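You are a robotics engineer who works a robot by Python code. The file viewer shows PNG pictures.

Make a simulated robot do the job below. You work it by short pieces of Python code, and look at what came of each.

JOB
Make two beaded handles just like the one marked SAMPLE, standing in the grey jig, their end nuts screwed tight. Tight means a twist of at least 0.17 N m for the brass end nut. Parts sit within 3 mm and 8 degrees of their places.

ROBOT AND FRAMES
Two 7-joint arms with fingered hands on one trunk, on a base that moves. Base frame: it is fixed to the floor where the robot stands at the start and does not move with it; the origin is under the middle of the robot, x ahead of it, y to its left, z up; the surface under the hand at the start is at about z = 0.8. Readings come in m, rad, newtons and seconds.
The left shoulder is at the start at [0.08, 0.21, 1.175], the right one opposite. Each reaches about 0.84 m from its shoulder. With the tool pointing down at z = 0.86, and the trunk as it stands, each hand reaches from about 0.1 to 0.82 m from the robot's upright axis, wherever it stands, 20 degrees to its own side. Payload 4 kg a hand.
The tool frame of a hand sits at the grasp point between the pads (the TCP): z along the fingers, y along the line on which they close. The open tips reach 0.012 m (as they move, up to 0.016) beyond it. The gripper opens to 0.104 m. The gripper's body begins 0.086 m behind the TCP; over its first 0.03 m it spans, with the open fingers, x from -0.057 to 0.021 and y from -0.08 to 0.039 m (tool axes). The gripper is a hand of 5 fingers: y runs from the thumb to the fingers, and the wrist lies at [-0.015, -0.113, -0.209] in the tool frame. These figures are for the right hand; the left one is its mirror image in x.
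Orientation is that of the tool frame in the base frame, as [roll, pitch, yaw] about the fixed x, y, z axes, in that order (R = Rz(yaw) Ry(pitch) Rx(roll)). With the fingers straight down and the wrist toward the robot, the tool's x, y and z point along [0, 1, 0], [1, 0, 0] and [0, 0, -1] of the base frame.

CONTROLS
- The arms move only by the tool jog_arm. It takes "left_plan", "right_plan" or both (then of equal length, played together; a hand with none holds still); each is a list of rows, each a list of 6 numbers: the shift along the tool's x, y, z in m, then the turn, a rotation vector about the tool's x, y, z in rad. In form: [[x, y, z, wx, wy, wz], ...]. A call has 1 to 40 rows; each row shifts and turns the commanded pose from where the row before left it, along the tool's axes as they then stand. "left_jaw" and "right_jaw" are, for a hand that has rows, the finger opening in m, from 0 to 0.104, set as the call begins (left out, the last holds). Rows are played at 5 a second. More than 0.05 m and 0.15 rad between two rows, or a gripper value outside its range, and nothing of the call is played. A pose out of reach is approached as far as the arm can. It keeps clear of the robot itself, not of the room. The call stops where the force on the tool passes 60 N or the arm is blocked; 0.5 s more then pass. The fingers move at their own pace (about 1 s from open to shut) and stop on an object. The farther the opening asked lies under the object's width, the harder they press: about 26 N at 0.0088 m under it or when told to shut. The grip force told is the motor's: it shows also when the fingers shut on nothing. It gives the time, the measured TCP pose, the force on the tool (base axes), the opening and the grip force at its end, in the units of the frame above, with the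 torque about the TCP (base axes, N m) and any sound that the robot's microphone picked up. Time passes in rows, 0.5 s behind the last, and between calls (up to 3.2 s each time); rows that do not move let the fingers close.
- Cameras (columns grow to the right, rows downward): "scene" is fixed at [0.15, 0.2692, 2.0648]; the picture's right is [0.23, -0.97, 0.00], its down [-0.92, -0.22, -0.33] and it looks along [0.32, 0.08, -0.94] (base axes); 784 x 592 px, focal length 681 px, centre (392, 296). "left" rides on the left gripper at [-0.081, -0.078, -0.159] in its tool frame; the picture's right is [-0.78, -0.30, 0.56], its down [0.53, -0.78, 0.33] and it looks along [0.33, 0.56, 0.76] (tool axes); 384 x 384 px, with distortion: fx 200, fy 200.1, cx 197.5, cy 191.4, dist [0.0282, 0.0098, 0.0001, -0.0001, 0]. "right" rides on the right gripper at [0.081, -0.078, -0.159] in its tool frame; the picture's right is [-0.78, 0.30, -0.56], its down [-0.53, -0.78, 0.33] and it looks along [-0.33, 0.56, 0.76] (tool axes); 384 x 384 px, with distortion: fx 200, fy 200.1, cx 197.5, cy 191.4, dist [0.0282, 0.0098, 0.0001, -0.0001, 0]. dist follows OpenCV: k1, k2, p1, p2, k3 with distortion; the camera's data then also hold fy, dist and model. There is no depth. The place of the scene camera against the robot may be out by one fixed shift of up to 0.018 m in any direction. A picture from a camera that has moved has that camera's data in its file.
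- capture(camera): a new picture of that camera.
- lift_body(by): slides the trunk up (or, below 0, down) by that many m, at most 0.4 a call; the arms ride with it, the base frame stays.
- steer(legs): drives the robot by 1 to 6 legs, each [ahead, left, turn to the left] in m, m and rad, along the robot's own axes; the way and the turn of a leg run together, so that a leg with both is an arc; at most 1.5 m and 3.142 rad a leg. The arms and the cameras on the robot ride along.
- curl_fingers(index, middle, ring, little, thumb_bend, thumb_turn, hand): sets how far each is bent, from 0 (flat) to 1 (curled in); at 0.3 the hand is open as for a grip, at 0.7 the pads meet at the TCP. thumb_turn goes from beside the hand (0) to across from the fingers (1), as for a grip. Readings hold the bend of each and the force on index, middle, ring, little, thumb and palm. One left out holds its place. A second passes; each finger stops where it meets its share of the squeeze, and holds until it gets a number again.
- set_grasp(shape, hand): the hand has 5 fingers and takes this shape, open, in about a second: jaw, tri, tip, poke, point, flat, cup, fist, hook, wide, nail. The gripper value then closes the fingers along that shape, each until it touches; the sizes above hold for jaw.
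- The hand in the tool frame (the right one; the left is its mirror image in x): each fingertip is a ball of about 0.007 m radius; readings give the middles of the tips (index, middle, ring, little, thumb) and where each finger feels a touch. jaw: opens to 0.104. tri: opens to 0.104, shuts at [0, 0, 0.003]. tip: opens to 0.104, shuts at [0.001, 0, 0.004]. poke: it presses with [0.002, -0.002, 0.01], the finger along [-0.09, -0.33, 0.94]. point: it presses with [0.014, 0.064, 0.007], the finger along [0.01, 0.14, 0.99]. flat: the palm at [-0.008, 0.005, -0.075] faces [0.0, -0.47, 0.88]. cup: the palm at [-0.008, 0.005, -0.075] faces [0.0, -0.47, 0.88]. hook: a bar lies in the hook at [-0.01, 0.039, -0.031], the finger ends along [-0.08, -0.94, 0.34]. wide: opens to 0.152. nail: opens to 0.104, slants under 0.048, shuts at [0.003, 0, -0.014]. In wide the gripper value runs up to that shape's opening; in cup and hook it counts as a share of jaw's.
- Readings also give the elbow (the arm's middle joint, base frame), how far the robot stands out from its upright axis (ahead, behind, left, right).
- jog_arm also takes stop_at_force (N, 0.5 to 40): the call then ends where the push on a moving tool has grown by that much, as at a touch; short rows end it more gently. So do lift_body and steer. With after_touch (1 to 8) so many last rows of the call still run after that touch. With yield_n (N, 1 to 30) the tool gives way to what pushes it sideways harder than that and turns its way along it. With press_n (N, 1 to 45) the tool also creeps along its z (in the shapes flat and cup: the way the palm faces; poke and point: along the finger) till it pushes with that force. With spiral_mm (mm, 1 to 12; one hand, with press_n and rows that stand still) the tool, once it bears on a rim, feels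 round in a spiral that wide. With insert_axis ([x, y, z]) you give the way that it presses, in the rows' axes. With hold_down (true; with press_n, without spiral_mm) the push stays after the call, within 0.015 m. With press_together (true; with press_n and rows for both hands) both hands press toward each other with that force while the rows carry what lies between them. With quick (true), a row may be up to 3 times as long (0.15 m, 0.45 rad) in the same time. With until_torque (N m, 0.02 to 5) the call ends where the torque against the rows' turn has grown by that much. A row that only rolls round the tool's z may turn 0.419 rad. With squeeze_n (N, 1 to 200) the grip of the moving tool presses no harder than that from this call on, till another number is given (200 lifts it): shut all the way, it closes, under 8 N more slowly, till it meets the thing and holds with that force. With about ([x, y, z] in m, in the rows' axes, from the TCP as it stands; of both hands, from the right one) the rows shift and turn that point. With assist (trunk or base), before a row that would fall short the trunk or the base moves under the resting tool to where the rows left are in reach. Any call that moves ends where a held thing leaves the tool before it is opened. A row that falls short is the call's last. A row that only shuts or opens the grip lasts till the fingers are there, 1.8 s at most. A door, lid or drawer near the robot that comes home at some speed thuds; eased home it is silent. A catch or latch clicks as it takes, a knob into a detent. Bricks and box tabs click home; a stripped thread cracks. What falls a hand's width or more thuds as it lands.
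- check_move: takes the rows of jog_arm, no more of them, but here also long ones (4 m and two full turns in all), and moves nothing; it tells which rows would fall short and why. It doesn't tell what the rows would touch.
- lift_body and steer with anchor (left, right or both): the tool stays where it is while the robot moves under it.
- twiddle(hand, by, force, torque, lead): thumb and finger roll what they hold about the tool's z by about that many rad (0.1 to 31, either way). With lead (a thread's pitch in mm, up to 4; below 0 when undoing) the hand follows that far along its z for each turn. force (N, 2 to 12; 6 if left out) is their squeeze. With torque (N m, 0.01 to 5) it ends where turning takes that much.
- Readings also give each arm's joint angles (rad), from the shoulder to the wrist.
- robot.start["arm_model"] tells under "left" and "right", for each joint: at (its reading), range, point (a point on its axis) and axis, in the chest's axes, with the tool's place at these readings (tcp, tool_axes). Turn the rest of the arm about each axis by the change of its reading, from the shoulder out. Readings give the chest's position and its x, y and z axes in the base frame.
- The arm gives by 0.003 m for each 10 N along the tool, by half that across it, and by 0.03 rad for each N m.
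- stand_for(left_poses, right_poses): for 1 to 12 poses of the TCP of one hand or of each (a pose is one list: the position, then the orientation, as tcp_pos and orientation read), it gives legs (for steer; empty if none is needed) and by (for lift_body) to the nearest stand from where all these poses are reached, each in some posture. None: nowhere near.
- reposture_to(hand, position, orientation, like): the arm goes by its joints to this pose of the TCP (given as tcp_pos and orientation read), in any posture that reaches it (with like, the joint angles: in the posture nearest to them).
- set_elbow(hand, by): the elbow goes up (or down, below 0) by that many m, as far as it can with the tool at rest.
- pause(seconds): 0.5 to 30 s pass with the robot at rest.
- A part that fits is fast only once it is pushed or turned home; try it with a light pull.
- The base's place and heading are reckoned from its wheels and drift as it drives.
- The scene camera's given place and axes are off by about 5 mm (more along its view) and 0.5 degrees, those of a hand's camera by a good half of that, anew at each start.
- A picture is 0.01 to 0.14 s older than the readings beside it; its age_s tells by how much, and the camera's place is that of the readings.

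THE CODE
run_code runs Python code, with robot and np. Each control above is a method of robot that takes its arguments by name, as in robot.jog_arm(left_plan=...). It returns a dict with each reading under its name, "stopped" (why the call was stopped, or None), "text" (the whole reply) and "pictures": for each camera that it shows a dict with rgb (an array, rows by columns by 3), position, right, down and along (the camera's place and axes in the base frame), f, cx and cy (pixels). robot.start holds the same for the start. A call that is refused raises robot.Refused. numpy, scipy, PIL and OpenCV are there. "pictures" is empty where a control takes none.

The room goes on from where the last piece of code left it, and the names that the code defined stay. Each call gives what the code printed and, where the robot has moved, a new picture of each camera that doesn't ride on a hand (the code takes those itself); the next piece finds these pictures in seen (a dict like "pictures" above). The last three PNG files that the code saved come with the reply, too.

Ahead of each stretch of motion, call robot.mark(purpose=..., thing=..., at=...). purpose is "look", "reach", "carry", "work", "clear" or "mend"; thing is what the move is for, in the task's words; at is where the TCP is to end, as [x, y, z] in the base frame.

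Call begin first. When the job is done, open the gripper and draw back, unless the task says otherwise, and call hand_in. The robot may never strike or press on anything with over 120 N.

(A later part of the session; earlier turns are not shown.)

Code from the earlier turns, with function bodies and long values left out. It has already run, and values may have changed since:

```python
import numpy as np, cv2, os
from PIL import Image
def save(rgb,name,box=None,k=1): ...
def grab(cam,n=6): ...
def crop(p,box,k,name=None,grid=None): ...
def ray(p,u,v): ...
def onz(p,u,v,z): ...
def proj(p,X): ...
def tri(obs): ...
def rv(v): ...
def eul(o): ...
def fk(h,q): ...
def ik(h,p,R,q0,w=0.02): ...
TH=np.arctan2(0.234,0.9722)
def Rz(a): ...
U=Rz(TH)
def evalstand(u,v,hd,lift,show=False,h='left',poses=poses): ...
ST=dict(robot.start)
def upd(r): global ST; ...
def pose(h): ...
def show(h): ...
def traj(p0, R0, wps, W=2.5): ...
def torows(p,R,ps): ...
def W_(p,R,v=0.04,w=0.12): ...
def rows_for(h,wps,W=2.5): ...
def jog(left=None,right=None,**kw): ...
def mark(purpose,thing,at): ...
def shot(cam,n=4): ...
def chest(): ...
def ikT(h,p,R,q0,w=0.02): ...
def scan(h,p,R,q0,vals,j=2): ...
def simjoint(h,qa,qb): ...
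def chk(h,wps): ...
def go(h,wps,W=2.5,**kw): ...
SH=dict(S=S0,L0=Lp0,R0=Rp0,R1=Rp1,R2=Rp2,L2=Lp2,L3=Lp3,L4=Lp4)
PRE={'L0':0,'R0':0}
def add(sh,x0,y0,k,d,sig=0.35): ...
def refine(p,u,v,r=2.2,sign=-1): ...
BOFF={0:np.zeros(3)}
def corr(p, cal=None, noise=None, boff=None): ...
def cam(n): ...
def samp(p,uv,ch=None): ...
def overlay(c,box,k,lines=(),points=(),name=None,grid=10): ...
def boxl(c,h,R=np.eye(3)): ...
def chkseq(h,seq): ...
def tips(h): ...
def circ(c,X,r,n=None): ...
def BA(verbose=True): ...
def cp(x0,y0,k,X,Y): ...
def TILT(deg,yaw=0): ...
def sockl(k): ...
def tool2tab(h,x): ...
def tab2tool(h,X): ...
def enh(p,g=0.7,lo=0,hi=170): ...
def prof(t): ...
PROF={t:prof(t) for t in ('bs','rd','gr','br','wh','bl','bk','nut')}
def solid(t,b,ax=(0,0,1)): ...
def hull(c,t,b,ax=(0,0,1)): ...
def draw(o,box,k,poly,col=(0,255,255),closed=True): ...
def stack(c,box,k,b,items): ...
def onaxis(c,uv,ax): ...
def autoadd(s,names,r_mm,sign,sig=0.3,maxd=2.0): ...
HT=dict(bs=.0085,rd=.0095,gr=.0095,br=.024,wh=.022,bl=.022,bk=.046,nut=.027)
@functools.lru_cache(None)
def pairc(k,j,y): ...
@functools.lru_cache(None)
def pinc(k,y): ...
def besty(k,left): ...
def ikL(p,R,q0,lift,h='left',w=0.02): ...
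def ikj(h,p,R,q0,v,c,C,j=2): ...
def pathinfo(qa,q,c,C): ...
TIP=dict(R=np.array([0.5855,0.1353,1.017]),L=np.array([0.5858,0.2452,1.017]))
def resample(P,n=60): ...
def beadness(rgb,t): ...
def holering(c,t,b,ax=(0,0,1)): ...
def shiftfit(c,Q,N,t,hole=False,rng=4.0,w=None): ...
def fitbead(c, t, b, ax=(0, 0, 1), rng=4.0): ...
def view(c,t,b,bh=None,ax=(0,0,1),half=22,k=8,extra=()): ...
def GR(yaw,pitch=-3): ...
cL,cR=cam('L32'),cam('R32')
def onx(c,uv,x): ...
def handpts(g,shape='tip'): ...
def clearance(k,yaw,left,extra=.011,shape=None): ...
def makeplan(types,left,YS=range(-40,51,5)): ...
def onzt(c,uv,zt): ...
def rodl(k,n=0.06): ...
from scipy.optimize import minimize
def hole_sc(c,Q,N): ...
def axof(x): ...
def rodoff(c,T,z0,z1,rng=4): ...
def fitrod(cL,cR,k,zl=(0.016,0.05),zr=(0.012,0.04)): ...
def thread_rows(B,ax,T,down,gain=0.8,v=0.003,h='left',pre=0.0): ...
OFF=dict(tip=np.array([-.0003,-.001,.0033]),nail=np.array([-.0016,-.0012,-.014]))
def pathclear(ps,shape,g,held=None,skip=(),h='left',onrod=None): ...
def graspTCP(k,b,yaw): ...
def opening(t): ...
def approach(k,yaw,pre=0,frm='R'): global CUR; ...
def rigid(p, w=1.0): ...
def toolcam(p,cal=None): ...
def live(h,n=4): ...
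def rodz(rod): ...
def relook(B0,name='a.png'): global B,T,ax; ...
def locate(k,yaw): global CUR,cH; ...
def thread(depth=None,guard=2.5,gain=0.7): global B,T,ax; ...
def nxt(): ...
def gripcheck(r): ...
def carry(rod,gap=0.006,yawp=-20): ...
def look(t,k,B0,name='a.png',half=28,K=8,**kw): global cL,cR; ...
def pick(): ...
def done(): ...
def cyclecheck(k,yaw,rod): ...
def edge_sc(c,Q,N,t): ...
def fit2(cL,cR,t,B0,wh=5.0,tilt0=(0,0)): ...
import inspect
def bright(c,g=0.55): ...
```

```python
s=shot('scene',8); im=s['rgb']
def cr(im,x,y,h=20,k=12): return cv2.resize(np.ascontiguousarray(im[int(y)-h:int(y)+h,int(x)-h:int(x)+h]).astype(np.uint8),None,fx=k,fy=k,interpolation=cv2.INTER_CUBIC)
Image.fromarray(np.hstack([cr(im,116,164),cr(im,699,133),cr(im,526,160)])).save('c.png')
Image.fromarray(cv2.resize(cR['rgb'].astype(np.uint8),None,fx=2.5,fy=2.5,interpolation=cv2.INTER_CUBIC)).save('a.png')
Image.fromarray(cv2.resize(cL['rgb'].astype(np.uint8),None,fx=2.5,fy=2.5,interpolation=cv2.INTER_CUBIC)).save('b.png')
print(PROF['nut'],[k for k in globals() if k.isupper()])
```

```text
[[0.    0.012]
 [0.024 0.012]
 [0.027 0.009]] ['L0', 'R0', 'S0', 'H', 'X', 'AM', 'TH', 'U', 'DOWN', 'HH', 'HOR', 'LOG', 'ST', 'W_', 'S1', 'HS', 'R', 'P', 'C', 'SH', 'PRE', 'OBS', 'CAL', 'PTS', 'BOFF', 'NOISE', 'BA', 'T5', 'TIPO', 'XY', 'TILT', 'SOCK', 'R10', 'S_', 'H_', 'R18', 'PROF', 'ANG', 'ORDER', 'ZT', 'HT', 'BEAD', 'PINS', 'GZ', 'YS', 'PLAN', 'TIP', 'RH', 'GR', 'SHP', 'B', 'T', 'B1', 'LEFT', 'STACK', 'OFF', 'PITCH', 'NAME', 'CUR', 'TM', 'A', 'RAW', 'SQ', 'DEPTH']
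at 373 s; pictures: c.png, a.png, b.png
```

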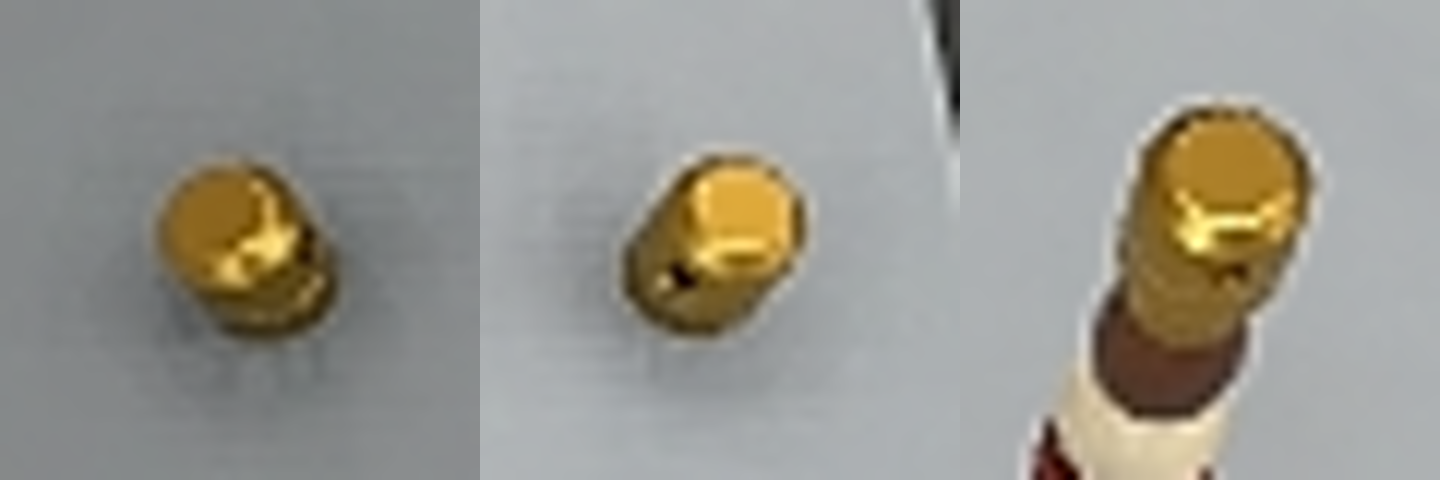

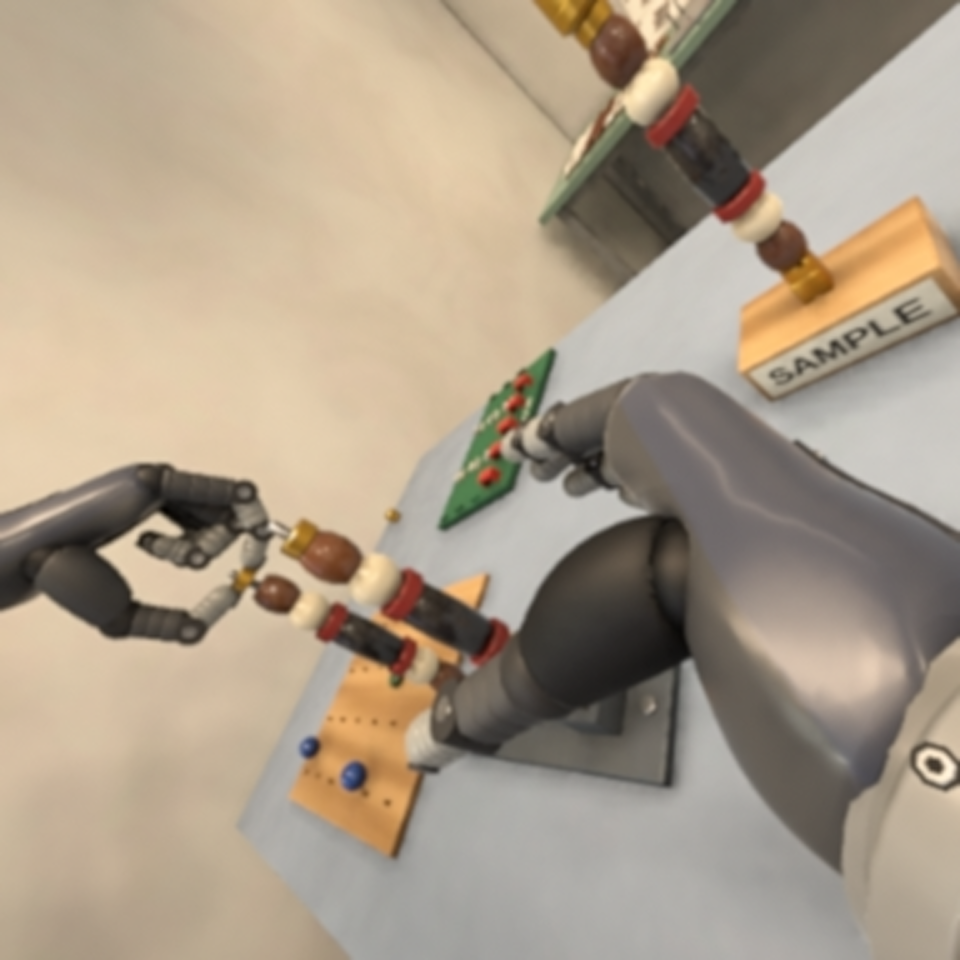

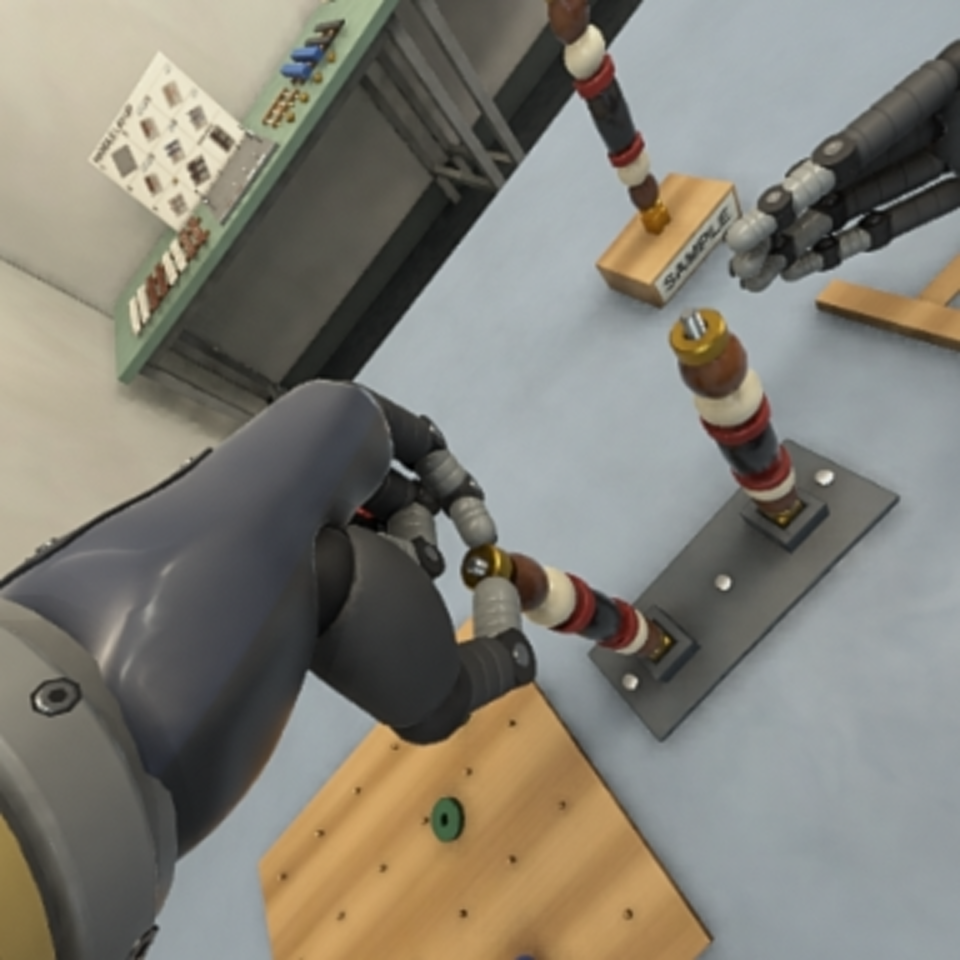

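```python
cS=corr(s)
print(cS['position'])
for n,(x,y) in dict(L=(114.5,162.5),R=(700.7,130.3)).items(): print(n,onz(cS,x,y,0.83))
box=(120,380,720,592); o=crop(bright(cS,0.6),box,2); Image.fromarray(o).save('c.png')
for z in (0,0.1,0.2,0.3,0.4,0.8): print(z,'basefront',onz(cS,428,482,z)[:2],'leg l',onz(cS,200,443,z)[:2],onz(cS,152,425,z)[:2],'r',onz(cS,640,428,z)[:2],onz(cS,668,418,z)[:2],'chest',onz(cS,420,575,z)[:2])
print(list(SH.keys()))
```

```text
[0.2219 0.2249 2.0565]
L [0.9348 0.7838 0.83  ]
R [ 0.9983 -0.4244  0.83  ]
0 basefront [0.3498 0.1182] leg l [0.4687 0.793 ] [0.5234 0.9412] r [ 0.4995 -0.5208] [ 0.5285 -0.6089] chest [0.0983 0.1475]
0.1 basefront [0.3436 0.1234] leg l [0.4567 0.7654] [0.5087 0.9064] r [ 0.486  -0.4846] [ 0.5136 -0.5683] chest [0.1043 0.1513]
0.2 basefront [0.3373 0.1286] leg l [0.4447 0.7378] [0.4941 0.8716] r [ 0.4725 -0.4483] [ 0.4987 -0.5278] chest [0.1104 0.155 ]
0.3 basefront [0.3311 0.1338] leg l [0.4327 0.7101] [0.4794 0.8367] r [ 0.459 -0.412] [ 0.4837 -0.4873] chest [0.1164 0.1588]
0.4 basefront [0.3249 0.139 ] leg l [0.4207 0.6825] [0.4647 0.8019] r [ 0.4455 -0.3758] [ 0.4688 -0.4467] chest [0.1224 0.1625]
0.8 basefront [0.3    0.1597] leg l [0.3727 0.572 ] [0.4061 0.6626] r [ 0.3915 -0.2307] [ 0.4092 -0.2845] chest [0.1464 0.1776]
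['S', 'L0', 'R0', 'R1', 'R2', 'L2', 'L3', 'L4', 'L5', 'R5', 'L6', 'L7', 'R7', 'S7', 'L8', 'R8', 'L9', 'R9', 'S9', 'L10', 'L11', 'L12', 'R12', 'S12', 'L13', 'R13', 'S13', 'L14', 'R14', 'S14', 'L15', 'R15', 'L16', 'R16', 'S16', 'L17', 'L18', 'L19', 'R19', 'L20', 'R20', 'S20', 'L21', 'S21', 'L22', 'S22', 'L23', 'S23', 'L24', 'S24', 'L25', 'R25', 'L26', 'L27', 'L28', 'R28', 'S28', 'L29', 'L30', 'L31', 'L32', 'R32', 'L33', 'L34', 'L35', 'L36', 'R36', 'L37', 'R37', 'L5t', 'R2t', 'R40']
at 373 s; pictures: c.png
```

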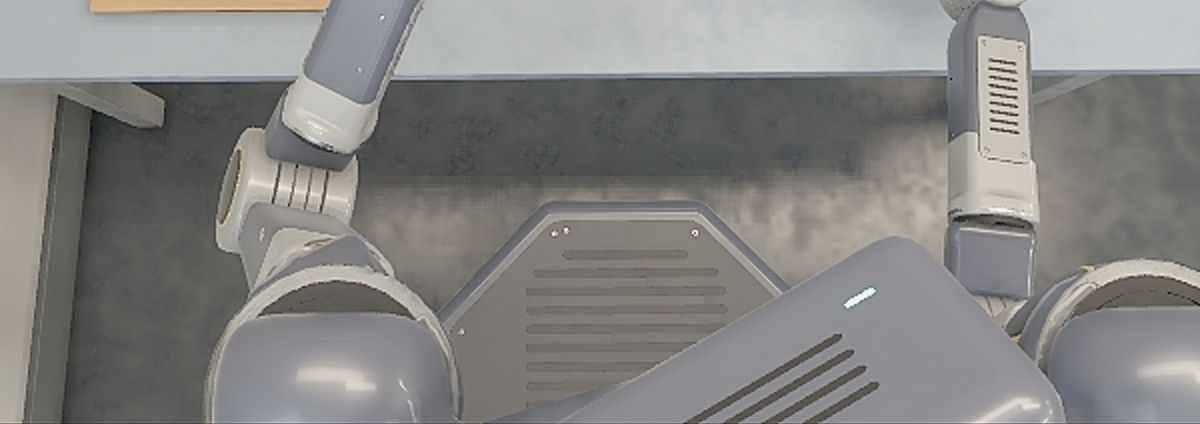

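```python
print(PRE,BOFF)
print(onz(cam('S'),700.7,130.3,0.83),onz(cam('S'),114.5,162.5,0.83))
NUT={'R':np.array([1.003,-0.4244,0.803]),'L':np.array([0.934,0.787,0.803])}
def rob():
    x,y,h=ST['robot x, y, heading']; p=U.T@[x,y,0]; return np.array([p[0],p[1],h-TH])
print('robot',rob(),TH)
print('jumper',onz(cS,658.5,120,0.81))
me=rob()
def rel(p,stand): return np.array(p,float)+np.r_[me[:2]-np.array(stand[:2]),0]
for stand in [(0.255,-0.13),(0.265,-0.13),(0.275,-0.13),(0.285,-0.13)]:
    for yaw in (-15,0):
        g=NUT['R']+[0,0,0.017]
        print(stand,yaw,chkseq('right',[((0.62,-0.05,1.0),TILT(45)),(rel(g+[0,0,.08],stand),GR(yaw,-2)),(rel(g,stand),GR(yaw,-2))])[:150])
for stand in [(0.235,0.40),(0.255,0.40),(0.275,0.40)]:
    for yaw in (22,10):
        g=NUT['L']+[0,0,0.017]
        print(stand,yaw,chkseq('left',[((0.55,0.29,1.1),GR(-15,-2)),(rel(g+[0,0,.08],stand),GR(yaw,-2)),(rel(g,stand),GR(yaw,-2))])[:150])
```

```text
{'L0': 0, 'R0': 0} {0: array([ 0.0016,  0.0035, -0.0043])}
[ 0.9983 -0.4244  0.83  ] [0.9348 0.7838 0.83  ]
robot [0.0924 0.126  0.0028] 0.23619844828508946
jumper [ 1.037  -0.3494  0.81  ]
(0.255, -0.13) -15 every row is in reach
(0.255, -0.13) 0 every row is in reach
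(0.265, -0.13) -15 every row is in reach
(0.265, -0.13) 0 every row is in reach
(0.275, -0.13) -15 every row is in reach
(0.275, -0.13) 0 every row is in reach
(0.285, -0.13) -15 every row is in reach
(0.285, -0.13) 0 every row is in reach
(0.235, 0.4) 22 every row is in reach
(0.235, 0.4) 10 every row is in reach
(0.255, 0.4) 22 every row is in reach
(0.255, 0.4) 10 every row is in reach
(0.275, 0.4) 22 every row is in reach
(0.275, 0.4) 10 every row is in reach
at 373 s; pictures: scene
```

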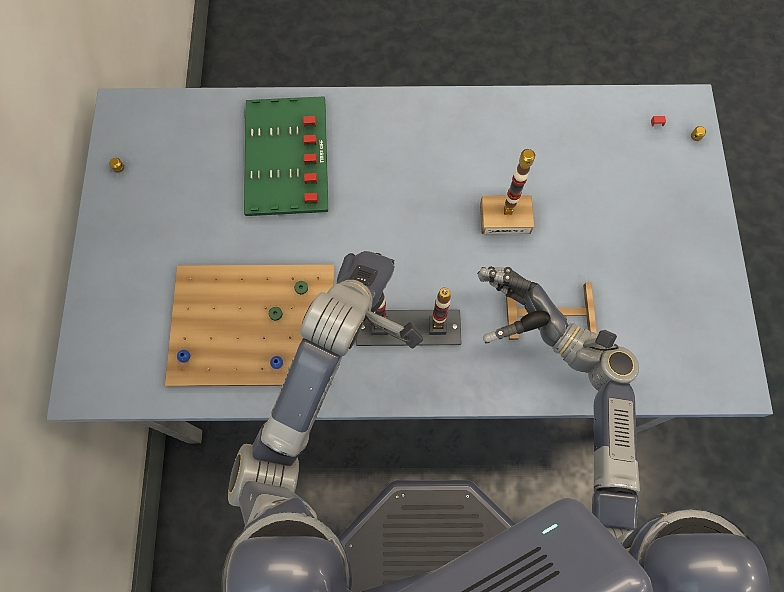

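```python
NUT={'R':np.array([0.9983,-0.4244,0.803]),'L':np.array([0.9348,0.7838,0.803])}
for stand in [(0.225,-0.10),(0.24,-0.10),(0.255,-0.10),(0.275,-0.10)]:
    g=NUT['R']+[0,0,0.017]
    print(stand,chkseq('right',[((0.62,-0.05,1.0),TILT(45)),(rel(g+[0,0,.08],stand),GR(-15,-2)),(rel(g,stand),GR(-15,-2))])[:150])
for stand in [(0.2,0.38),(0.22,0.38),(0.24,0.38),(0.26,0.38)]:
    g=NUT['L']+[0,0,0.017]
    print(stand,chkseq('left',[((0.55,0.29,1.1),GR(-15,-2)),(rel(g+[0,0,.08],stand),GR(20,-2)),(rel(g,stand),GR(20,-2))])[:150])
def armpts(h,p,R,q0,shape='tip',g=0.04,nut=False):
    q,e,m,P=ikT(h,p,R,q0)
    sh,el,wr=P[1],P[3],P[5]
    S=[[*(sh+(el-sh)*t),0.06] for t in np.linspace(0,1,7)]+[[*el,0.07]]+[[*(el+(wr-el)*t),0.05] for t in np.linspace(0,1,8)]
    H=handpts(g,shape).copy(); H[:,:3]+=([0,0,.003] if shape=='tip' else [-.0012,-.0016,-.014])
    H=np.vstack([H,[[-.081,-.078,-.165,.03],[-.04,-.095,-.16,.015],[.015,-.113,-.209,.055],[.015,-.02,-.1,.045],[.015,-.07,-.15,.045]]])
    if nut: H=np.vstack([H,[[0,0,.003,.018]]])
    if h=='right': H[:,0]*=-1
    H[:,:3]=H[:,:3]@R.T+p
    return np.vstack([S,H]),q,e,el
OB={'stackR':(TIP['R'][:2],.014,1.017),'stackL':(TIP['L'][:2],.014,1.017),'sample':((0.8155,-0.011),.015,1.055),'block':((0.8155,-0.011),.06,0.85),'rack':((0.615,-0.083),.11,0.88),'jumper':((1.037,-0.3494),.015,0.83),'board':((0.96,0.455),.16,0.84)}
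def clr(X,skip=()):
    out={}
    for k,(c_,r_,zt) in OB.items():
        if k in skip: continue
        out[k]=(np.hypot(np.clip(np.hypot(*(X[:,:2]-np.array(c_)).T)-r_,0,None),np.clip(X[:,2]-zt,0,None))-X[:,3]).min()
    out['wall']=(0.91-X[:,1]-X[:,3]).min()
    k=min(out,key=out.get); return round(float(out[k]),3),k
def sweep(X,a,b):
    return min(clr(X+np.r_[np.array(a)*(1-t)+np.array(b)*t-me[:2],0,0]) for t in np.linspace(0,1,30))
SA,SB,SC=(0.27,-0.10),(0.255,0.38),(0.093,0.19)
def RP(a,l,z): return np.array([me[0]+a,me[1]+l,z])
qL,qR=ST['left_joint angles'],ST['right_joint angles']
for z in (1.08,1.10,1.12):
  for a in (0.44,0.48,0.52):
    X,q,e,el=armpts('left',RP(a,0.17,z),GR(-15,-2),qL,nut=True); print('L',a,z,np.round(q,2),round(e,3),np.round(el-RP(0,0,0),3),sweep(X,me[:2],SA),sweep(X,SA,SB),sweep(X,SB,SC))
X,q,e,el=armpts('right',rel(NUT['R']+[0,0,.08],SA),GR(-15,-2),[0.5,0.8,-0.6,1.0,0.4,-1.0,0]); print('R',np.round(q,2),e,el,sweep(X,me[:2],SA))
```

```text
(0.225, -0.1) right hand would fall short: row 3 (row 3: joint 4 at its end (1 is at the shoulder); short by 0.078 m and 0.0 rad; the last pose is in reach with the
(0.24, -0.1) right hand would fall short: row 3 (row 3: joint 4 at its end (1 is at the shoulder); short by 0.029 m and 0.0 rad; the last pose is in reach with the
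(0.255, -0.1) every row is in reach
(0.275, -0.1) every row is in reach
(0.2, 0.38) left hand would fall short: row 3 (row 3: joint 4 at its end (1 is at the shoulder); short by 0.009 m and 0.0 rad; the last pose is in reach with the 
(0.22, 0.38) every row is in reach
(0.24, 0.38) every row is in reach
(0.26, 0.38) every row is in reach
L 0.44 1.08 [ 1.01  1.16 -1.17  2.16  0.96 -1.59  0.63] 0.001 [0.212 0.444 1.126] (0.042, 'stackL') (0.016, 'wall') (0.016, 'wall')
L 0.48 1.08 [ 0.94  1.2  -1.18  2.01  0.96 -1.51  0.59] 0.001 [0.23  0.44  1.139] (0.042, 'stackL') (0.02, 'wall') (0.02, 'wall')
L 0.52 1.08 [ 0.85  1.19 -1.13  1.86  0.93 -1.49  0.51] 0.001 [0.25  0.423 1.134] (0.053, 'stackL') (0.037, 'wall') (0.037, 'wall')
L 0.44 1.1 [ 1.02  1.29 -1.17  2.15  1.07 -1.55  0.69] 0.001 [0.217 0.458 1.165] (0.062, 'stackL') (0.002, 'wall') (0.002, 'wall')
L 0.48 1.1 [ 0.92  1.25 -1.13  2.    1.02 -1.55  0.6 ] 0.0 [0.238 0.441 1.153] (0.062, 'stackL') (0.019, 'wall') (0.019, 'wall')
L 0.52 1.1 [ 0.84  1.25 -1.1   1.85  0.98 -1.52  0.52] 0.001 [0.257 0.426 1.151] (0.064, 'sample') (0.034, 'wall') (0.034, 'wall')
L 0.44 1.12 [ 0.99  1.34 -1.1   2.13  1.13 -1.59  0.7 ] 0.001 [0.226 0.458 1.178] (0.082, 'stackL') (0.002, 'wall') (0.002, 'wall')
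L 0.48 1.12 [ 0.89  1.29 -1.06  1.98  1.05 -1.6   0.6 ] 0.001 [0.248 0.437 1.161] (0.082, 'stackL') (0.023, 'wall') (0.023, 'wall')
L 0.52 1.12 [ 0.83  1.31 -1.07  1.83  1.04 -1.53  0.54] 0.0 [0.263 0.429 1.169] (0.075, 'sample') (0.031, 'wall') (0.031, 'wall')
R [ 0.35  1.02 -0.63  0.6   0.33 -0.87  0.32] 4.985258026501195e-05 [ 0.3997 -0.1864  1.0834] (0.058, 'sample')
at 373 s; pictures: scene
```

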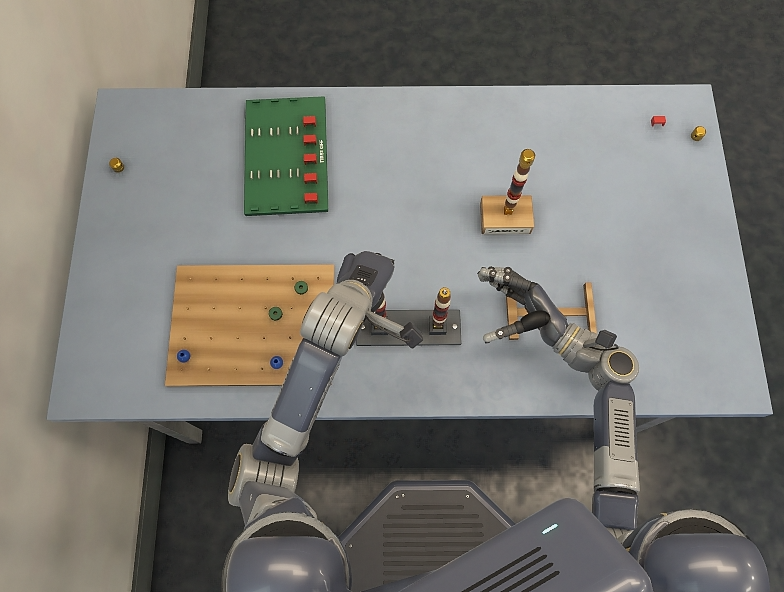

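```python
SA,SB,SC=(0.285,-0.115),(0.275,0.33),(0.093,0.19)
def pathclr(h,ps,shape='tip',g=0.04,nut=False,skip=()):
    q=ST[h+'_joint angles']; out=[]
    for p,R in ps:
        X,q,e,el=armpts(h,U.T@p,U.T@R,q,shape,g,nut); out.append(clr(X,skip))
    return out,np.round(q,2)
PRE_R=rel(NUT['R']+[0,0,0.085],SA); print(PRE_R)
wR=[W_((0.595,0.02,0.965),TILT(-75),0.03,0.12),W_((0.68,-0.11,0.985),TILT(-30,-5),0.04,0.12),W_(PRE_R,GR(-15,-2),0.04,0.12)]
pl=tool2tab('left',[0,0,0]); Rl=U.T@pose('left')[1]
wL=[W_((pl[0],pl[1],1.05),Rl,0.015),W_(RP(0.47,0.18,1.10),GR(-10,-2),0.02)]
psR=traj(*pose('right'),wR); psL=traj(*pose('left'),wL)
print(len(psR),pathclr('right',psR,g=0.1)); print(len(psL),pathclr('left',psL,g=0.1))
rR,rL=rows_for('right',wR),rows_for('left',wL); n=max(len(rR),len(rL)); rL+=[[0.]*6]*(n-len(rL))
print(robot.check_move(left_plan=rL,right_plan=rR)['text'].split('\n')[0])
print(chkseq('right',[((0.595,0.02,0.965),TILT(-75)),((0.68,-0.11,0.985),TILT(-30,-5)),(PRE_R,GR(-15,-2)),(PRE_R+[0.012,0,-.07],GR(-15,-2))]))
```

```text
[ 0.8057 -0.1834  0.888 ]
16 ([(0.009, 'rack'), (0.021, 'rack'), (0.041, 'rack'), (0.053, 'rack'), (0.064, 'rack'), (0.074, 'rack'), (0.084, 'rack'), (0.089, 'rack'), (0.091, 'rack'), (0.088, 'rack'), (0.074, 'rack'), (0.054, 'rack'), (0.032, 'rack'), (0.025, 'rack'), (0.034, 'rack'), (0.036, 'rack')], array([ 0.42,  0.98, -0.76,  0.75,  0.35, -0.94,  0.42]))
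11 ([(0.006, 'stackL'), (0.013, 'stackL'), (0.026, 'stackL'), (0.034, 'stackL'), (0.042, 'stackL'), (0.049, 'stackL'), (0.055, 'stackL'), (0.066, 'stackL'), (0.077, 'stackL'), (0.084, 'stackL'), (0.087, 'stackL')], array([ 1.04,  1.51, -1.31,  2.05,  1.13, -1.36,  0.83]))
every row is in reach
every row is in reach
at 373 s; pictures: scene
```

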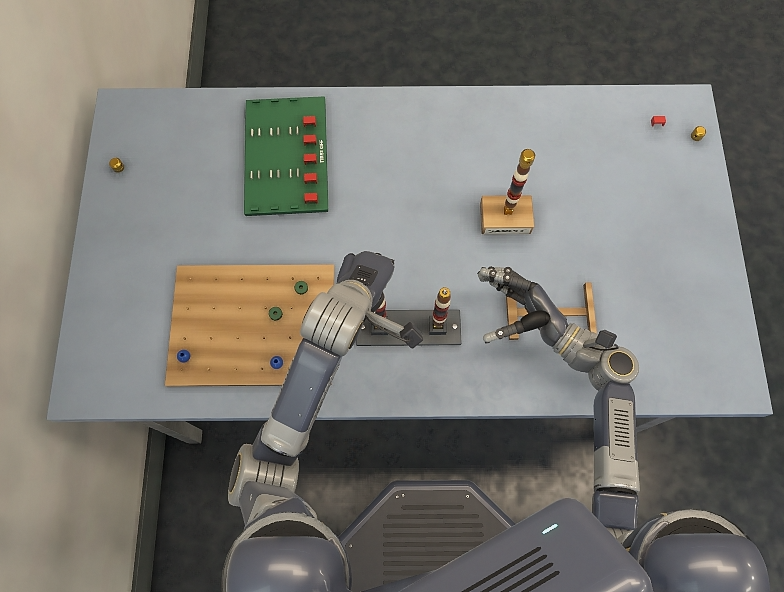

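```python
mark('clear','brass bead on the left rod',RP(0.47,0.18,1.10))
r=upd(robot.set_grasp(shape='tip',hand='left')); show('left')
cR_before=live('right',6); cL_before=live('left',4)
mark('reach','right end nut',PRE_R)
r=upd(robot.set_grasp(shape='tip',hand='right')); show('right')
rR,rL=rows_for('right',wR),rows_for('left',wL)
r=jog(left=rL,right=rR,left_jaw=0.042,right_jaw=0.042)
print(ST['left_joint angles'],U.T@ST['left_elbow'],ST['right_joint angles'],U.T@ST['right_elbow'],ST['chest position'],ST['stands out'])
print(ST['right_fingertips'],ST['left_fingertips'])
Image.fromarray(crop(cR_before,(70,190,190,290),7)).save('a.png')
```

```text
left t 373.8 stop None | tab [0.5886 0.2444 0.9975] rot [ -0.15  -2.82 -20.11] F [-0.2, -0.3, 0.2] T [0.01, -0.03, -0.02] gap 0.0961 gf 0.0 [0.0, 0.0, 0.0, 0.0, 0.0, 0.0]
right t 374.9 stop None | tab [0.5842 0.0583 0.9451] rot [90.01 -0.07 -0.23] F [0.1, -0.7, 0.7] T [0.04, 0.01, -0.02] gap 0.1035 gf 0.0 [0.0, 0.0, 0.1, 0.0, 0.1, 0.0]
left t 378.9 stop None | tab [0.5628 0.3055 1.1012] rot [ -0.15  -2.32 -10.26] F [-0.1, 0.0, -0.4] T [-0.01, 0.01, -0.02] gap 0.0434 gf 0.1 [0.0, 0.1, 0.1, 0.0, 0.0, 0.0]
right t 378.9 stop None | tab [ 0.8078 -0.1816  0.8885] rot [ -0.09  -1.99 -15.01] F [0.5, 0.3, -0.1] T [0.01, 0.01, 0.01] gap 0.0406 gf 0.1 [0.0, 0.0, 0.0, 0.1, 0.0, 0.0]
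[0.599, 0.864, -0.654, 2.065, 0.606, -1.946, 0.349] [0.3455 0.4637 1.048 ] [0.478, 1.035, -0.983, 0.761, 0.49, -0.908, 0.506] [ 0.388  -0.22    1.0935] [0.064, 0.1413, 1.2559] [0.767, 0.27, 0.411, 0.414]
[[-0.0004, 0.0271, 0.0035], [-0.0089, -0.0044, -0.0474], [-0.0247, -0.0073, -0.0545], [-0.0365, -0.0086, -0.0619], [0.0005, -0.0289, 0.0035]] [[-0.0003, 0.0276, 0.0042], [0.0087, -0.0043, -0.047], [0.025, -0.0073, -0.0554], [0.036, -0.0084, -0.0626], [-0.0001, -0.0296, 0.0038]]
at 379 s; pictures: scene, a.png
```

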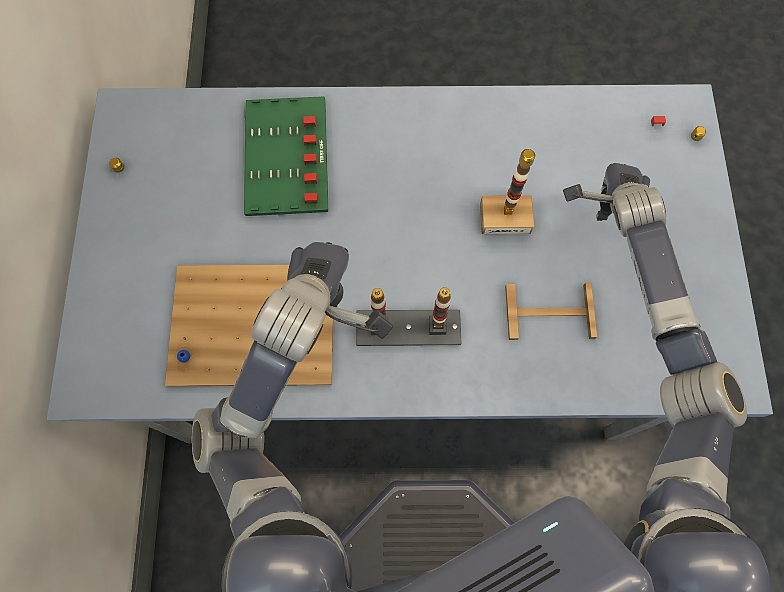

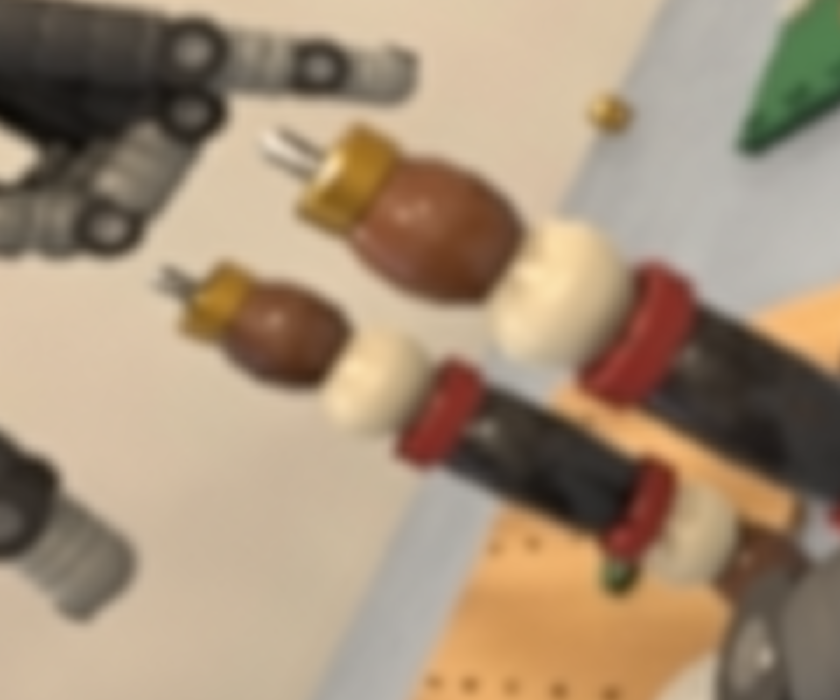

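```python
mark('clear','left elbow above the beaded rods',tool2tab('left',[0,0,0]))
r=upd(robot.set_elbow(hand='left',by=0.085)); show('left'); print(ST['left_joint angles'],U.T@ST['left_elbow'],ST['stands out'],ST['chest position'])
def nowpts(h,shape='tip',g=0.04,nut=False):
    c,C=chest(); P=fk(h,np.array(ST[h+'_joint angles']))[2]; P=(U.T@(C@P.T+c[:,None])).T; sh,el,wr=P[1],P[3],P[5]
    S=[[*(sh+(el-sh)*t),0.06] for t in np.linspace(0,1,9)]+[[*el,0.07]]+[[*(el+(wr-el)*t),0.05] for t in np.linspace(0,1,10)]
    p,R=pose(h); X=armpts(h,U.T@p,U.T@R,ST[h+'_joint angles'],shape,g,nut)[0][16:]
    return np.vstack([S,X])
me=rob(); XL,XR=nowpts('left'),nowpts('right')
print(XL[9],sweep(XL,me[:2],SA),sweep(XL,SA,SB),sweep(XR,me[:2],SA))
```

```text
left t 380.1 stop None | tab [0.5626 0.3057 1.1005] rot [  0.15  -2.24 -10.2 ] F [0.3, 0.5, 0.3] T [0.0, -0.02, 0.02] gap 0.0434 gf 0.0 [0.0, 0.0, 0.0, 0.0, 0.0, 0.0]
[0.908, 1.185, -1.07, 2.063, 0.929, -1.665, 0.654] [0.3291 0.5559 1.131 ] [0.768, 0.27, 0.513, 0.414] [0.064, 0.1415, 1.2555]
[0.3296 0.5573 1.1341 0.07  ] (0.07, 'sample') (0.07, 'sample') (0.053, 'sample')
at 380 s; pictures: scene
```

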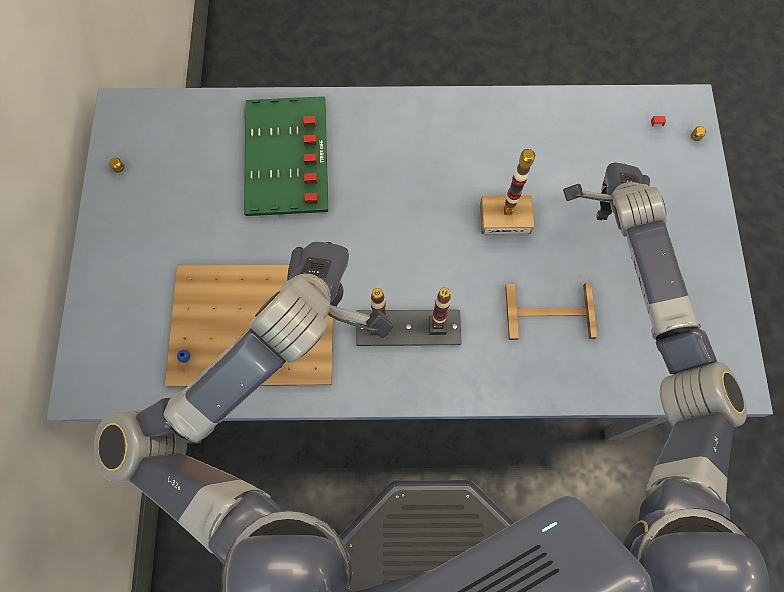

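```python
def drive(to,hd=0.0):
    m=rob(); d=Rz(-m[2])@np.r_[np.array(to)-m[:2],0]; turn=hd-m[2]
    r=upd(robot.steer(legs=[[float(d[0]),float(d[1]),float(turn) if abs(turn)>0.01 else 0.0]]))
    print('robot',rob(),'stop',r['stopped'],[l for l in r['text'].split('\n') if l.startswith('heard')]); show('left'); show('right'); return r
mark('reach','right end nut',NUT['R']+[0,0,0.085])
r=drive(SA)
c1=live('right',6)
def nutview(c,b,half=26,k=10,ax=(0,0,1),extra=()): return view(c,'nut',b,None,ax,half,k,extra)
Image.fromarray(nutview(c1,NUT['R'],30,10)).save('a.png'); Image.fromarray(cv2.resize(c1['rgb'].astype(np.uint8),None,fx=2,fy=2)).save('b.png')
```

```text
robot [ 0.2907 -0.1305 -0.0072] stop None []
left t 382.8 stop None | tab [0.7604 0.0547 1.1004] rot [  0.09  -2.17 -10.37] F [-0.2, -0.2, -0.3] T [0.02, 0.01, 0.01] gap 0.0434 gf 0.2 [0.2, 0.1, 0.0, 0.0, 0.1, 0.0]
right t 382.8 stop None | tab [ 1.0053 -0.4336  0.8874] rot [ -0.04  -2.   -15.24] F [0.4, -0.1, -0.5] T [0.01, 0.01, 0.02] gap 0.0406 gf 0.1 [0.0, 0.0, 0.1, 0.1, 0.0, 0.0]
at 383 s; pictures: scene, a.png, b.png
```

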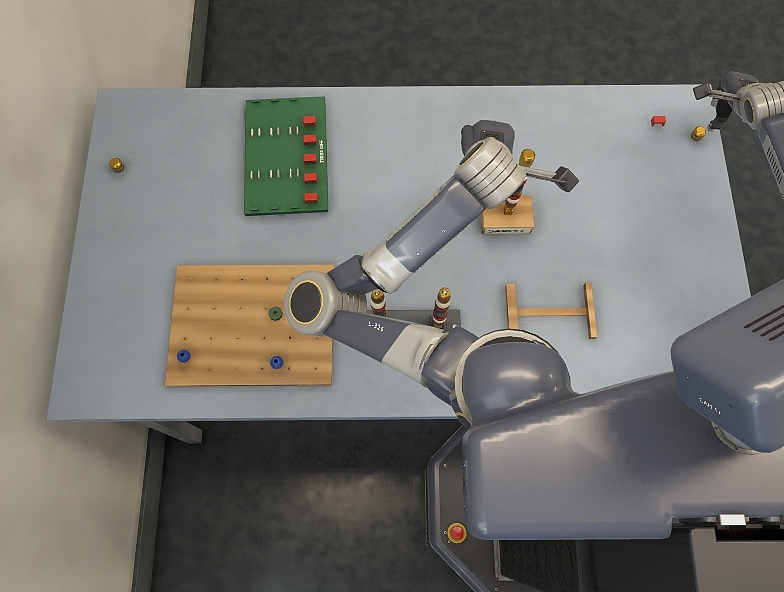

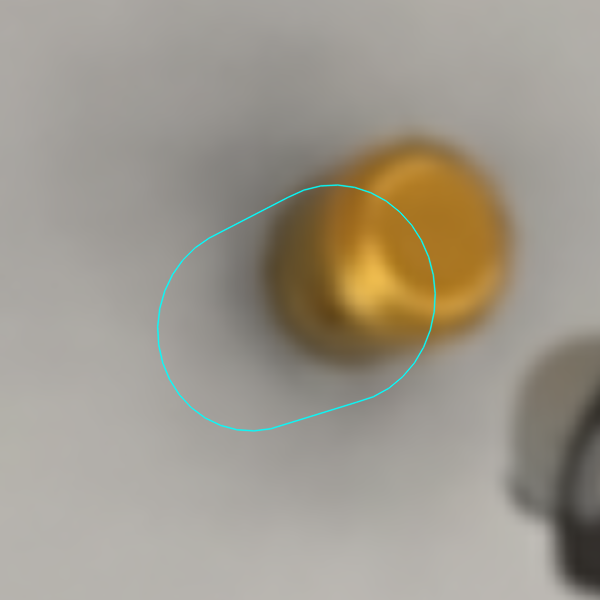

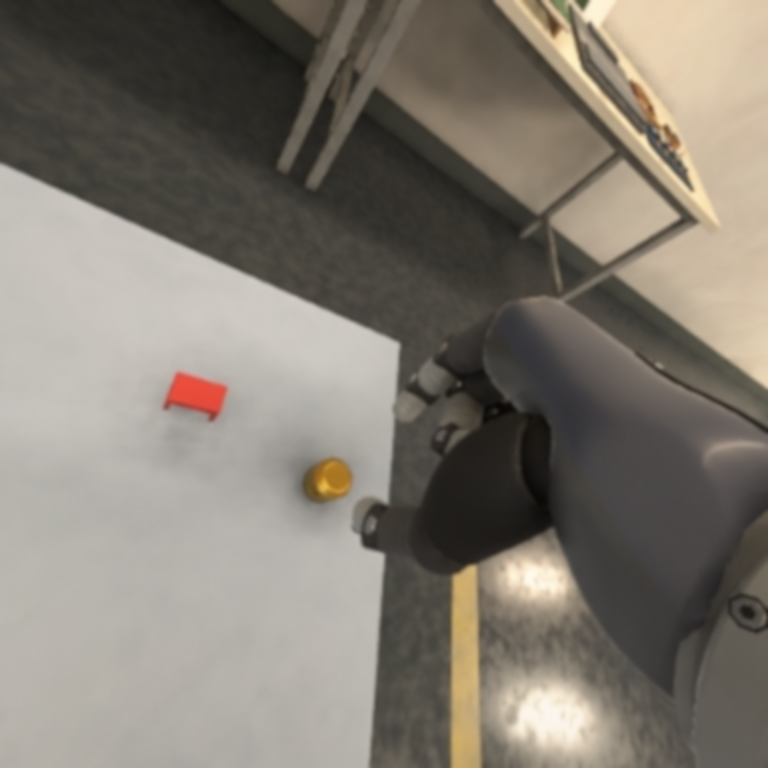

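```python
def nprof(r,h,c): return np.array([[0,r],[h-c,r],[h-c*0.3,r-c*0.3],[h,r-c]])
def yel(x): return (x[...,0]+x[...,1]*0.5-1.5*x[...,2])/(x.sum(-1)+40)
def nsc(c,b,ax=(0,0,1),d=0.8):
    Q,N=resample(hull(c,'nut',b,ax)); a=samp(c,Q-d*N); o=samp(c,Q+d*N); return np.sqrt(np.clip(o[:,2]-a[:,2],0,None)+1).mean()+8*(yel(a)-yel(o)).mean()
b0=onz(c1,164.5,240,0.815); print(b0)
def fN(x,c):
    PROF['nut']=nprof(*(x[2:5]*1e-3)); return -nsc(c,np.r_[x[:2]*1e-3,0.803])
x0=np.r_[b0[:2]*1e3,11,22,3]; rr=minimize(fN,x0,args=(c1,),method='Nelder-Mead',options=dict(initial_simplex=np.vstack([x0,x0+np.eye(5)*1.0]),xatol=0.02,fatol=0.001,maxfev=1500)); print(rr.x,rr.fun)
fN(rr.x,c1); bR=np.r_[rr.x[:2]*1e-3,0.803]; A_=nutview(c1,bR,18,14)
ims=[A_]
for k in 'RL':
    x0=np.r_[NUT[k][:2]*1e3,11,22,3]; r2=minimize(fN,x0,args=(cS,),method='Nelder-Mead',options=dict(initial_simplex=np.vstack([x0,x0+np.eye(5)*1.0]),xatol=0.02,fatol=0.001,maxfev=1500)); print(k,r2.x,r2.fun); fN(r2.x,cS); ims.append(nutview(cS,np.r_[r2.x[:2]*1e-3,0.803],18,14))
fN(rr.x,c1); Image.fromarray(np.hstack(ims)).save('a.png')
```

```text
[ 1.0071 -0.4365  0.815 ]
[1007.4378 -435.9629   11.8332   19.0235   -0.037 ] -7.844361305236816
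R [1002.1126 -426.5876   11.9295   21.9981    1.6877] -11.671900749206543
L [939.1872 786.7744  11.1124  20.4852  -0.696 ] -10.171785354614258
at 383 s; pictures: a.png
```

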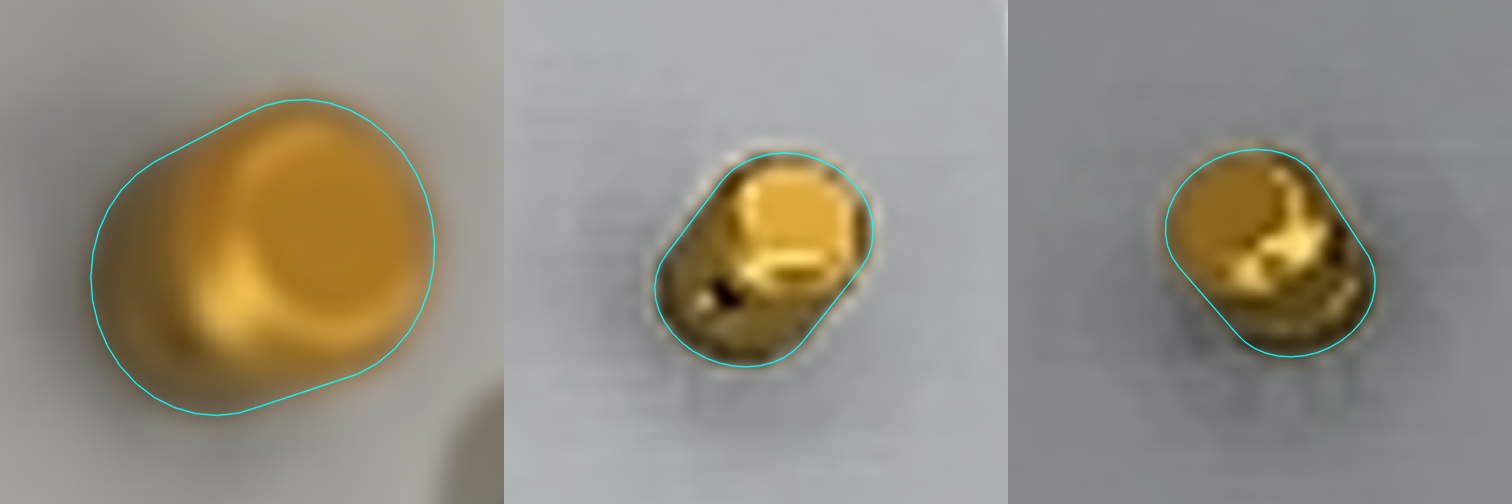

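```python
PROF['nut']=nprof(0.0117,0.0222,0.003); HT['nut']=0.0222
def fitnut(c,b0,z=None):
    z=b0[2] if z is None else z
    f=lambda x:-nsc(c,np.r_[x*1e-3,z]); best=None
    for d in ([0,0],[2,0],[-2,0],[0,2],[0,-2]):
        x0=np.array(b0[:2])*1e3+d; r=minimize(f,x0,method='Nelder-Mead',options=dict(initial_simplex=np.vstack([x0,x0+np.eye(2)]),xatol=0.02,fatol=0.001))
        if best is None or r.fun<best.fun: best=r
    return np.r_[best.x*1e-3,z],-best.fun
bR,sc=fitnut(c1,bR); print(bR,sc,OFF)
GZN=0.0118
Rg=GR(-15,-1.5); g=bR+[0,0,GZN]-Rg@np.array([0,-0.001,0.0035]); print(g)
mark('reach','right end nut',g)
r=go('right',[W_(g+[0,0,0.028],Rg,0.02),W_(g,Rg,0.009)],W=2)
print(ST['right_joint angles'],ST['chest position'],U.T@ST['left_elbow'])
c2=live('right',6); b2,sc=fitnut(c2,bR); print(b2,sc,'tool',tab2tool('right',b2+[0,0,GZN])*1e3,ST['right_fingertips'])
Image.fromarray(np.hstack([nutview(c1,bR,26,10),nutview(c2,b2,26,10)])).save('a.png')
```

```text
[ 1.0073 -0.4357  0.803 ] 7.832199573516846 {'tip': array([-0.0003, -0.001 ,  0.0033]), 'nail': array([-0.0016, -0.0012, -0.014 ])}
[ 1.0082 -0.436   0.8183]
right t 385.3 stop None | tab [ 1.0087 -0.4368  0.8192] rot [ -0.24  -1.39 -15.12] F [0.2, -0.2, 0.0] T [0.01, 0.0, -0.01] gap 0.0406 gf 0.2 [0.0, 0.0, 0.0, 0.1, 0.0, 0.1]
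[0.377, 1.004, -0.956, 0.506, 0.501, -0.703, 0.461] [0.3154, -0.0527, 1.2551] [0.5288 0.3084 1.1337]
[ 1.0085 -0.4366  0.803 ] 6.931064605712891 tool [ 0.0816 -0.373   4.3921] [[-0.0004, 0.0271, 0.0035], [-0.0089, -0.0044, -0.0474], [-0.0247, -0.0073, -0.0545], [-0.0365, -0.0086, -0.0619], [0.0005, -0.0289, 0.0035]]
at 385 s; pictures: scene, a.png
```

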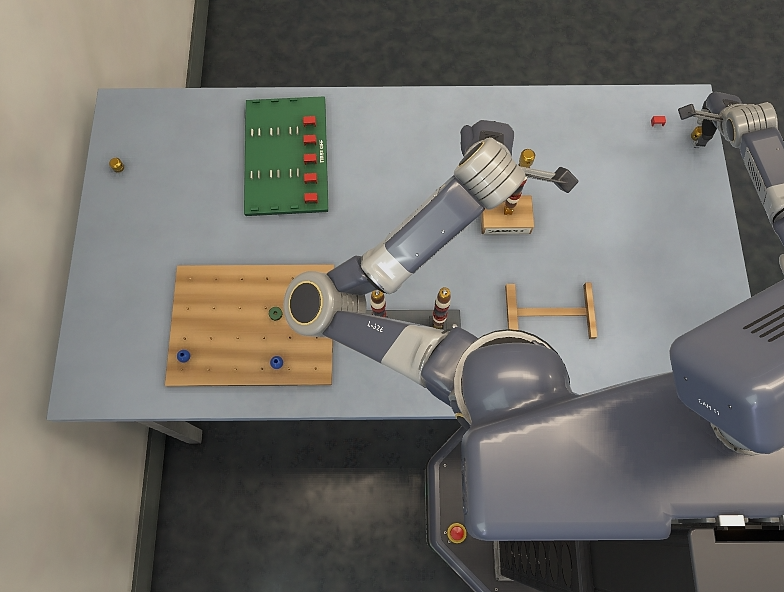

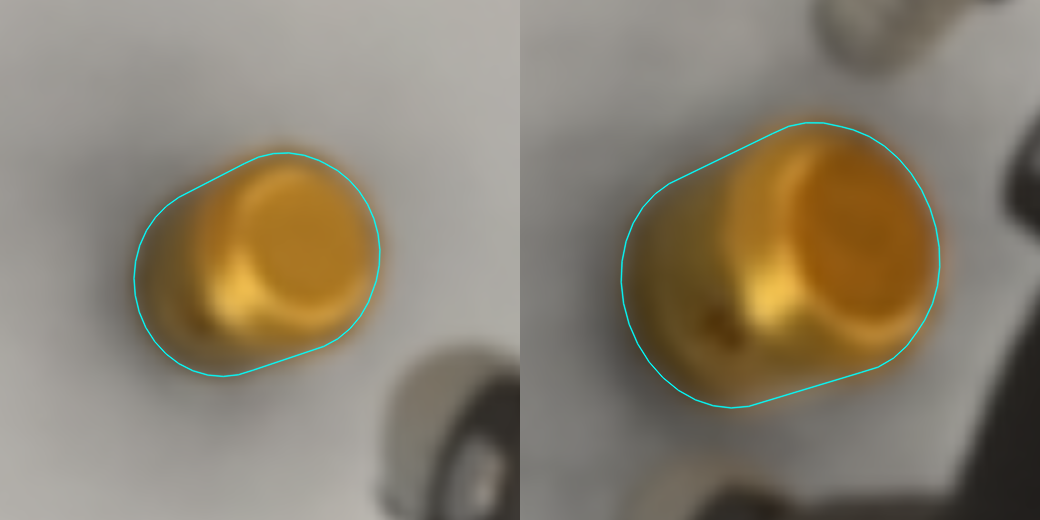

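```python
r=jog(right=[[0.]*6]*2,right_jaw=0.0,squeeze_n=10)
print(r.get('right_touch'),np.array(r['right_fingertips'])[[0,4]])
c3=live('right',6); b3,sc=fitnut(c3,b2); print(b3,sc,'tool',tab2tool('right',b3)*1e3)
Image.fromarray(np.hstack([nutview(c3,b3,26,10)])).save('a.png')
NT={'right':tab2tool('right',b3)}; NAX={'right':(U.T@pose('right')[1]).T@np.array([0,0,1.])}
me=rob(); print(me)
pr=tool2tab('right',[0,0,0]); Rr=U.T@pose('right')[1]
wR=[W_(pr+[0,0,0.016],Rr,0.008),W_(pr+[-0.02,0.005,0.08],Rr,0.03),W_(RP(0.50,-0.20,1.10),GR(10,-1.5),0.04)]
psR=traj(*pose('right'),wR); print(len(psR),pathclr('right',psR,nut=True))
print(robot.check_move(right_plan=rows_for('right',wR))['text'].split('\n')[0])
```

```text
right t 387.2 stop None | tab [ 1.0085 -0.4368  0.8188] rot [ -0.24  -1.39 -15.12] F [-0.2, 0.3, -0.2] T [-0.02, 0.01, 0.0] gap 0.0187 gf 9.8 [10.4, 0.0, 0.0, 0.0, 10.3, 0.1]
[[-0.0005, 0.0115, 0.0037], None, None, None, [0.0, -0.0136, 0.0032]] [[ 0.0008  0.0152  0.0038]
 [ 0.0002 -0.0197  0.0034]]
[ 1.0074 -0.4364  0.803 ] 5.958951950073242 tool [ 0.1728 -1.5726 15.7659]
[ 0.2906 -0.1304 -0.0072]
15 ([(0.059, 'jumper'), (0.059, 'jumper'), (0.059, 'jumper'), (0.062, 'jumper'), (0.072, 'jumper'), (0.089, 'jumper'), (0.112, 'jumper'), (0.141, 'jumper'), (0.17, 'jumper'), (0.202, 'jumper'), (0.236, 'jumper'), (0.271, 'jumper'), (0.272, 'rack'), (0.272, 'rack'), (0.273, 'rack')], array([ 1.01,  1.48, -1.3 ,  1.92,  1.14, -1.34,  0.7 ]))
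every row is in reach
at 387 s; pictures: scene, a.png
```

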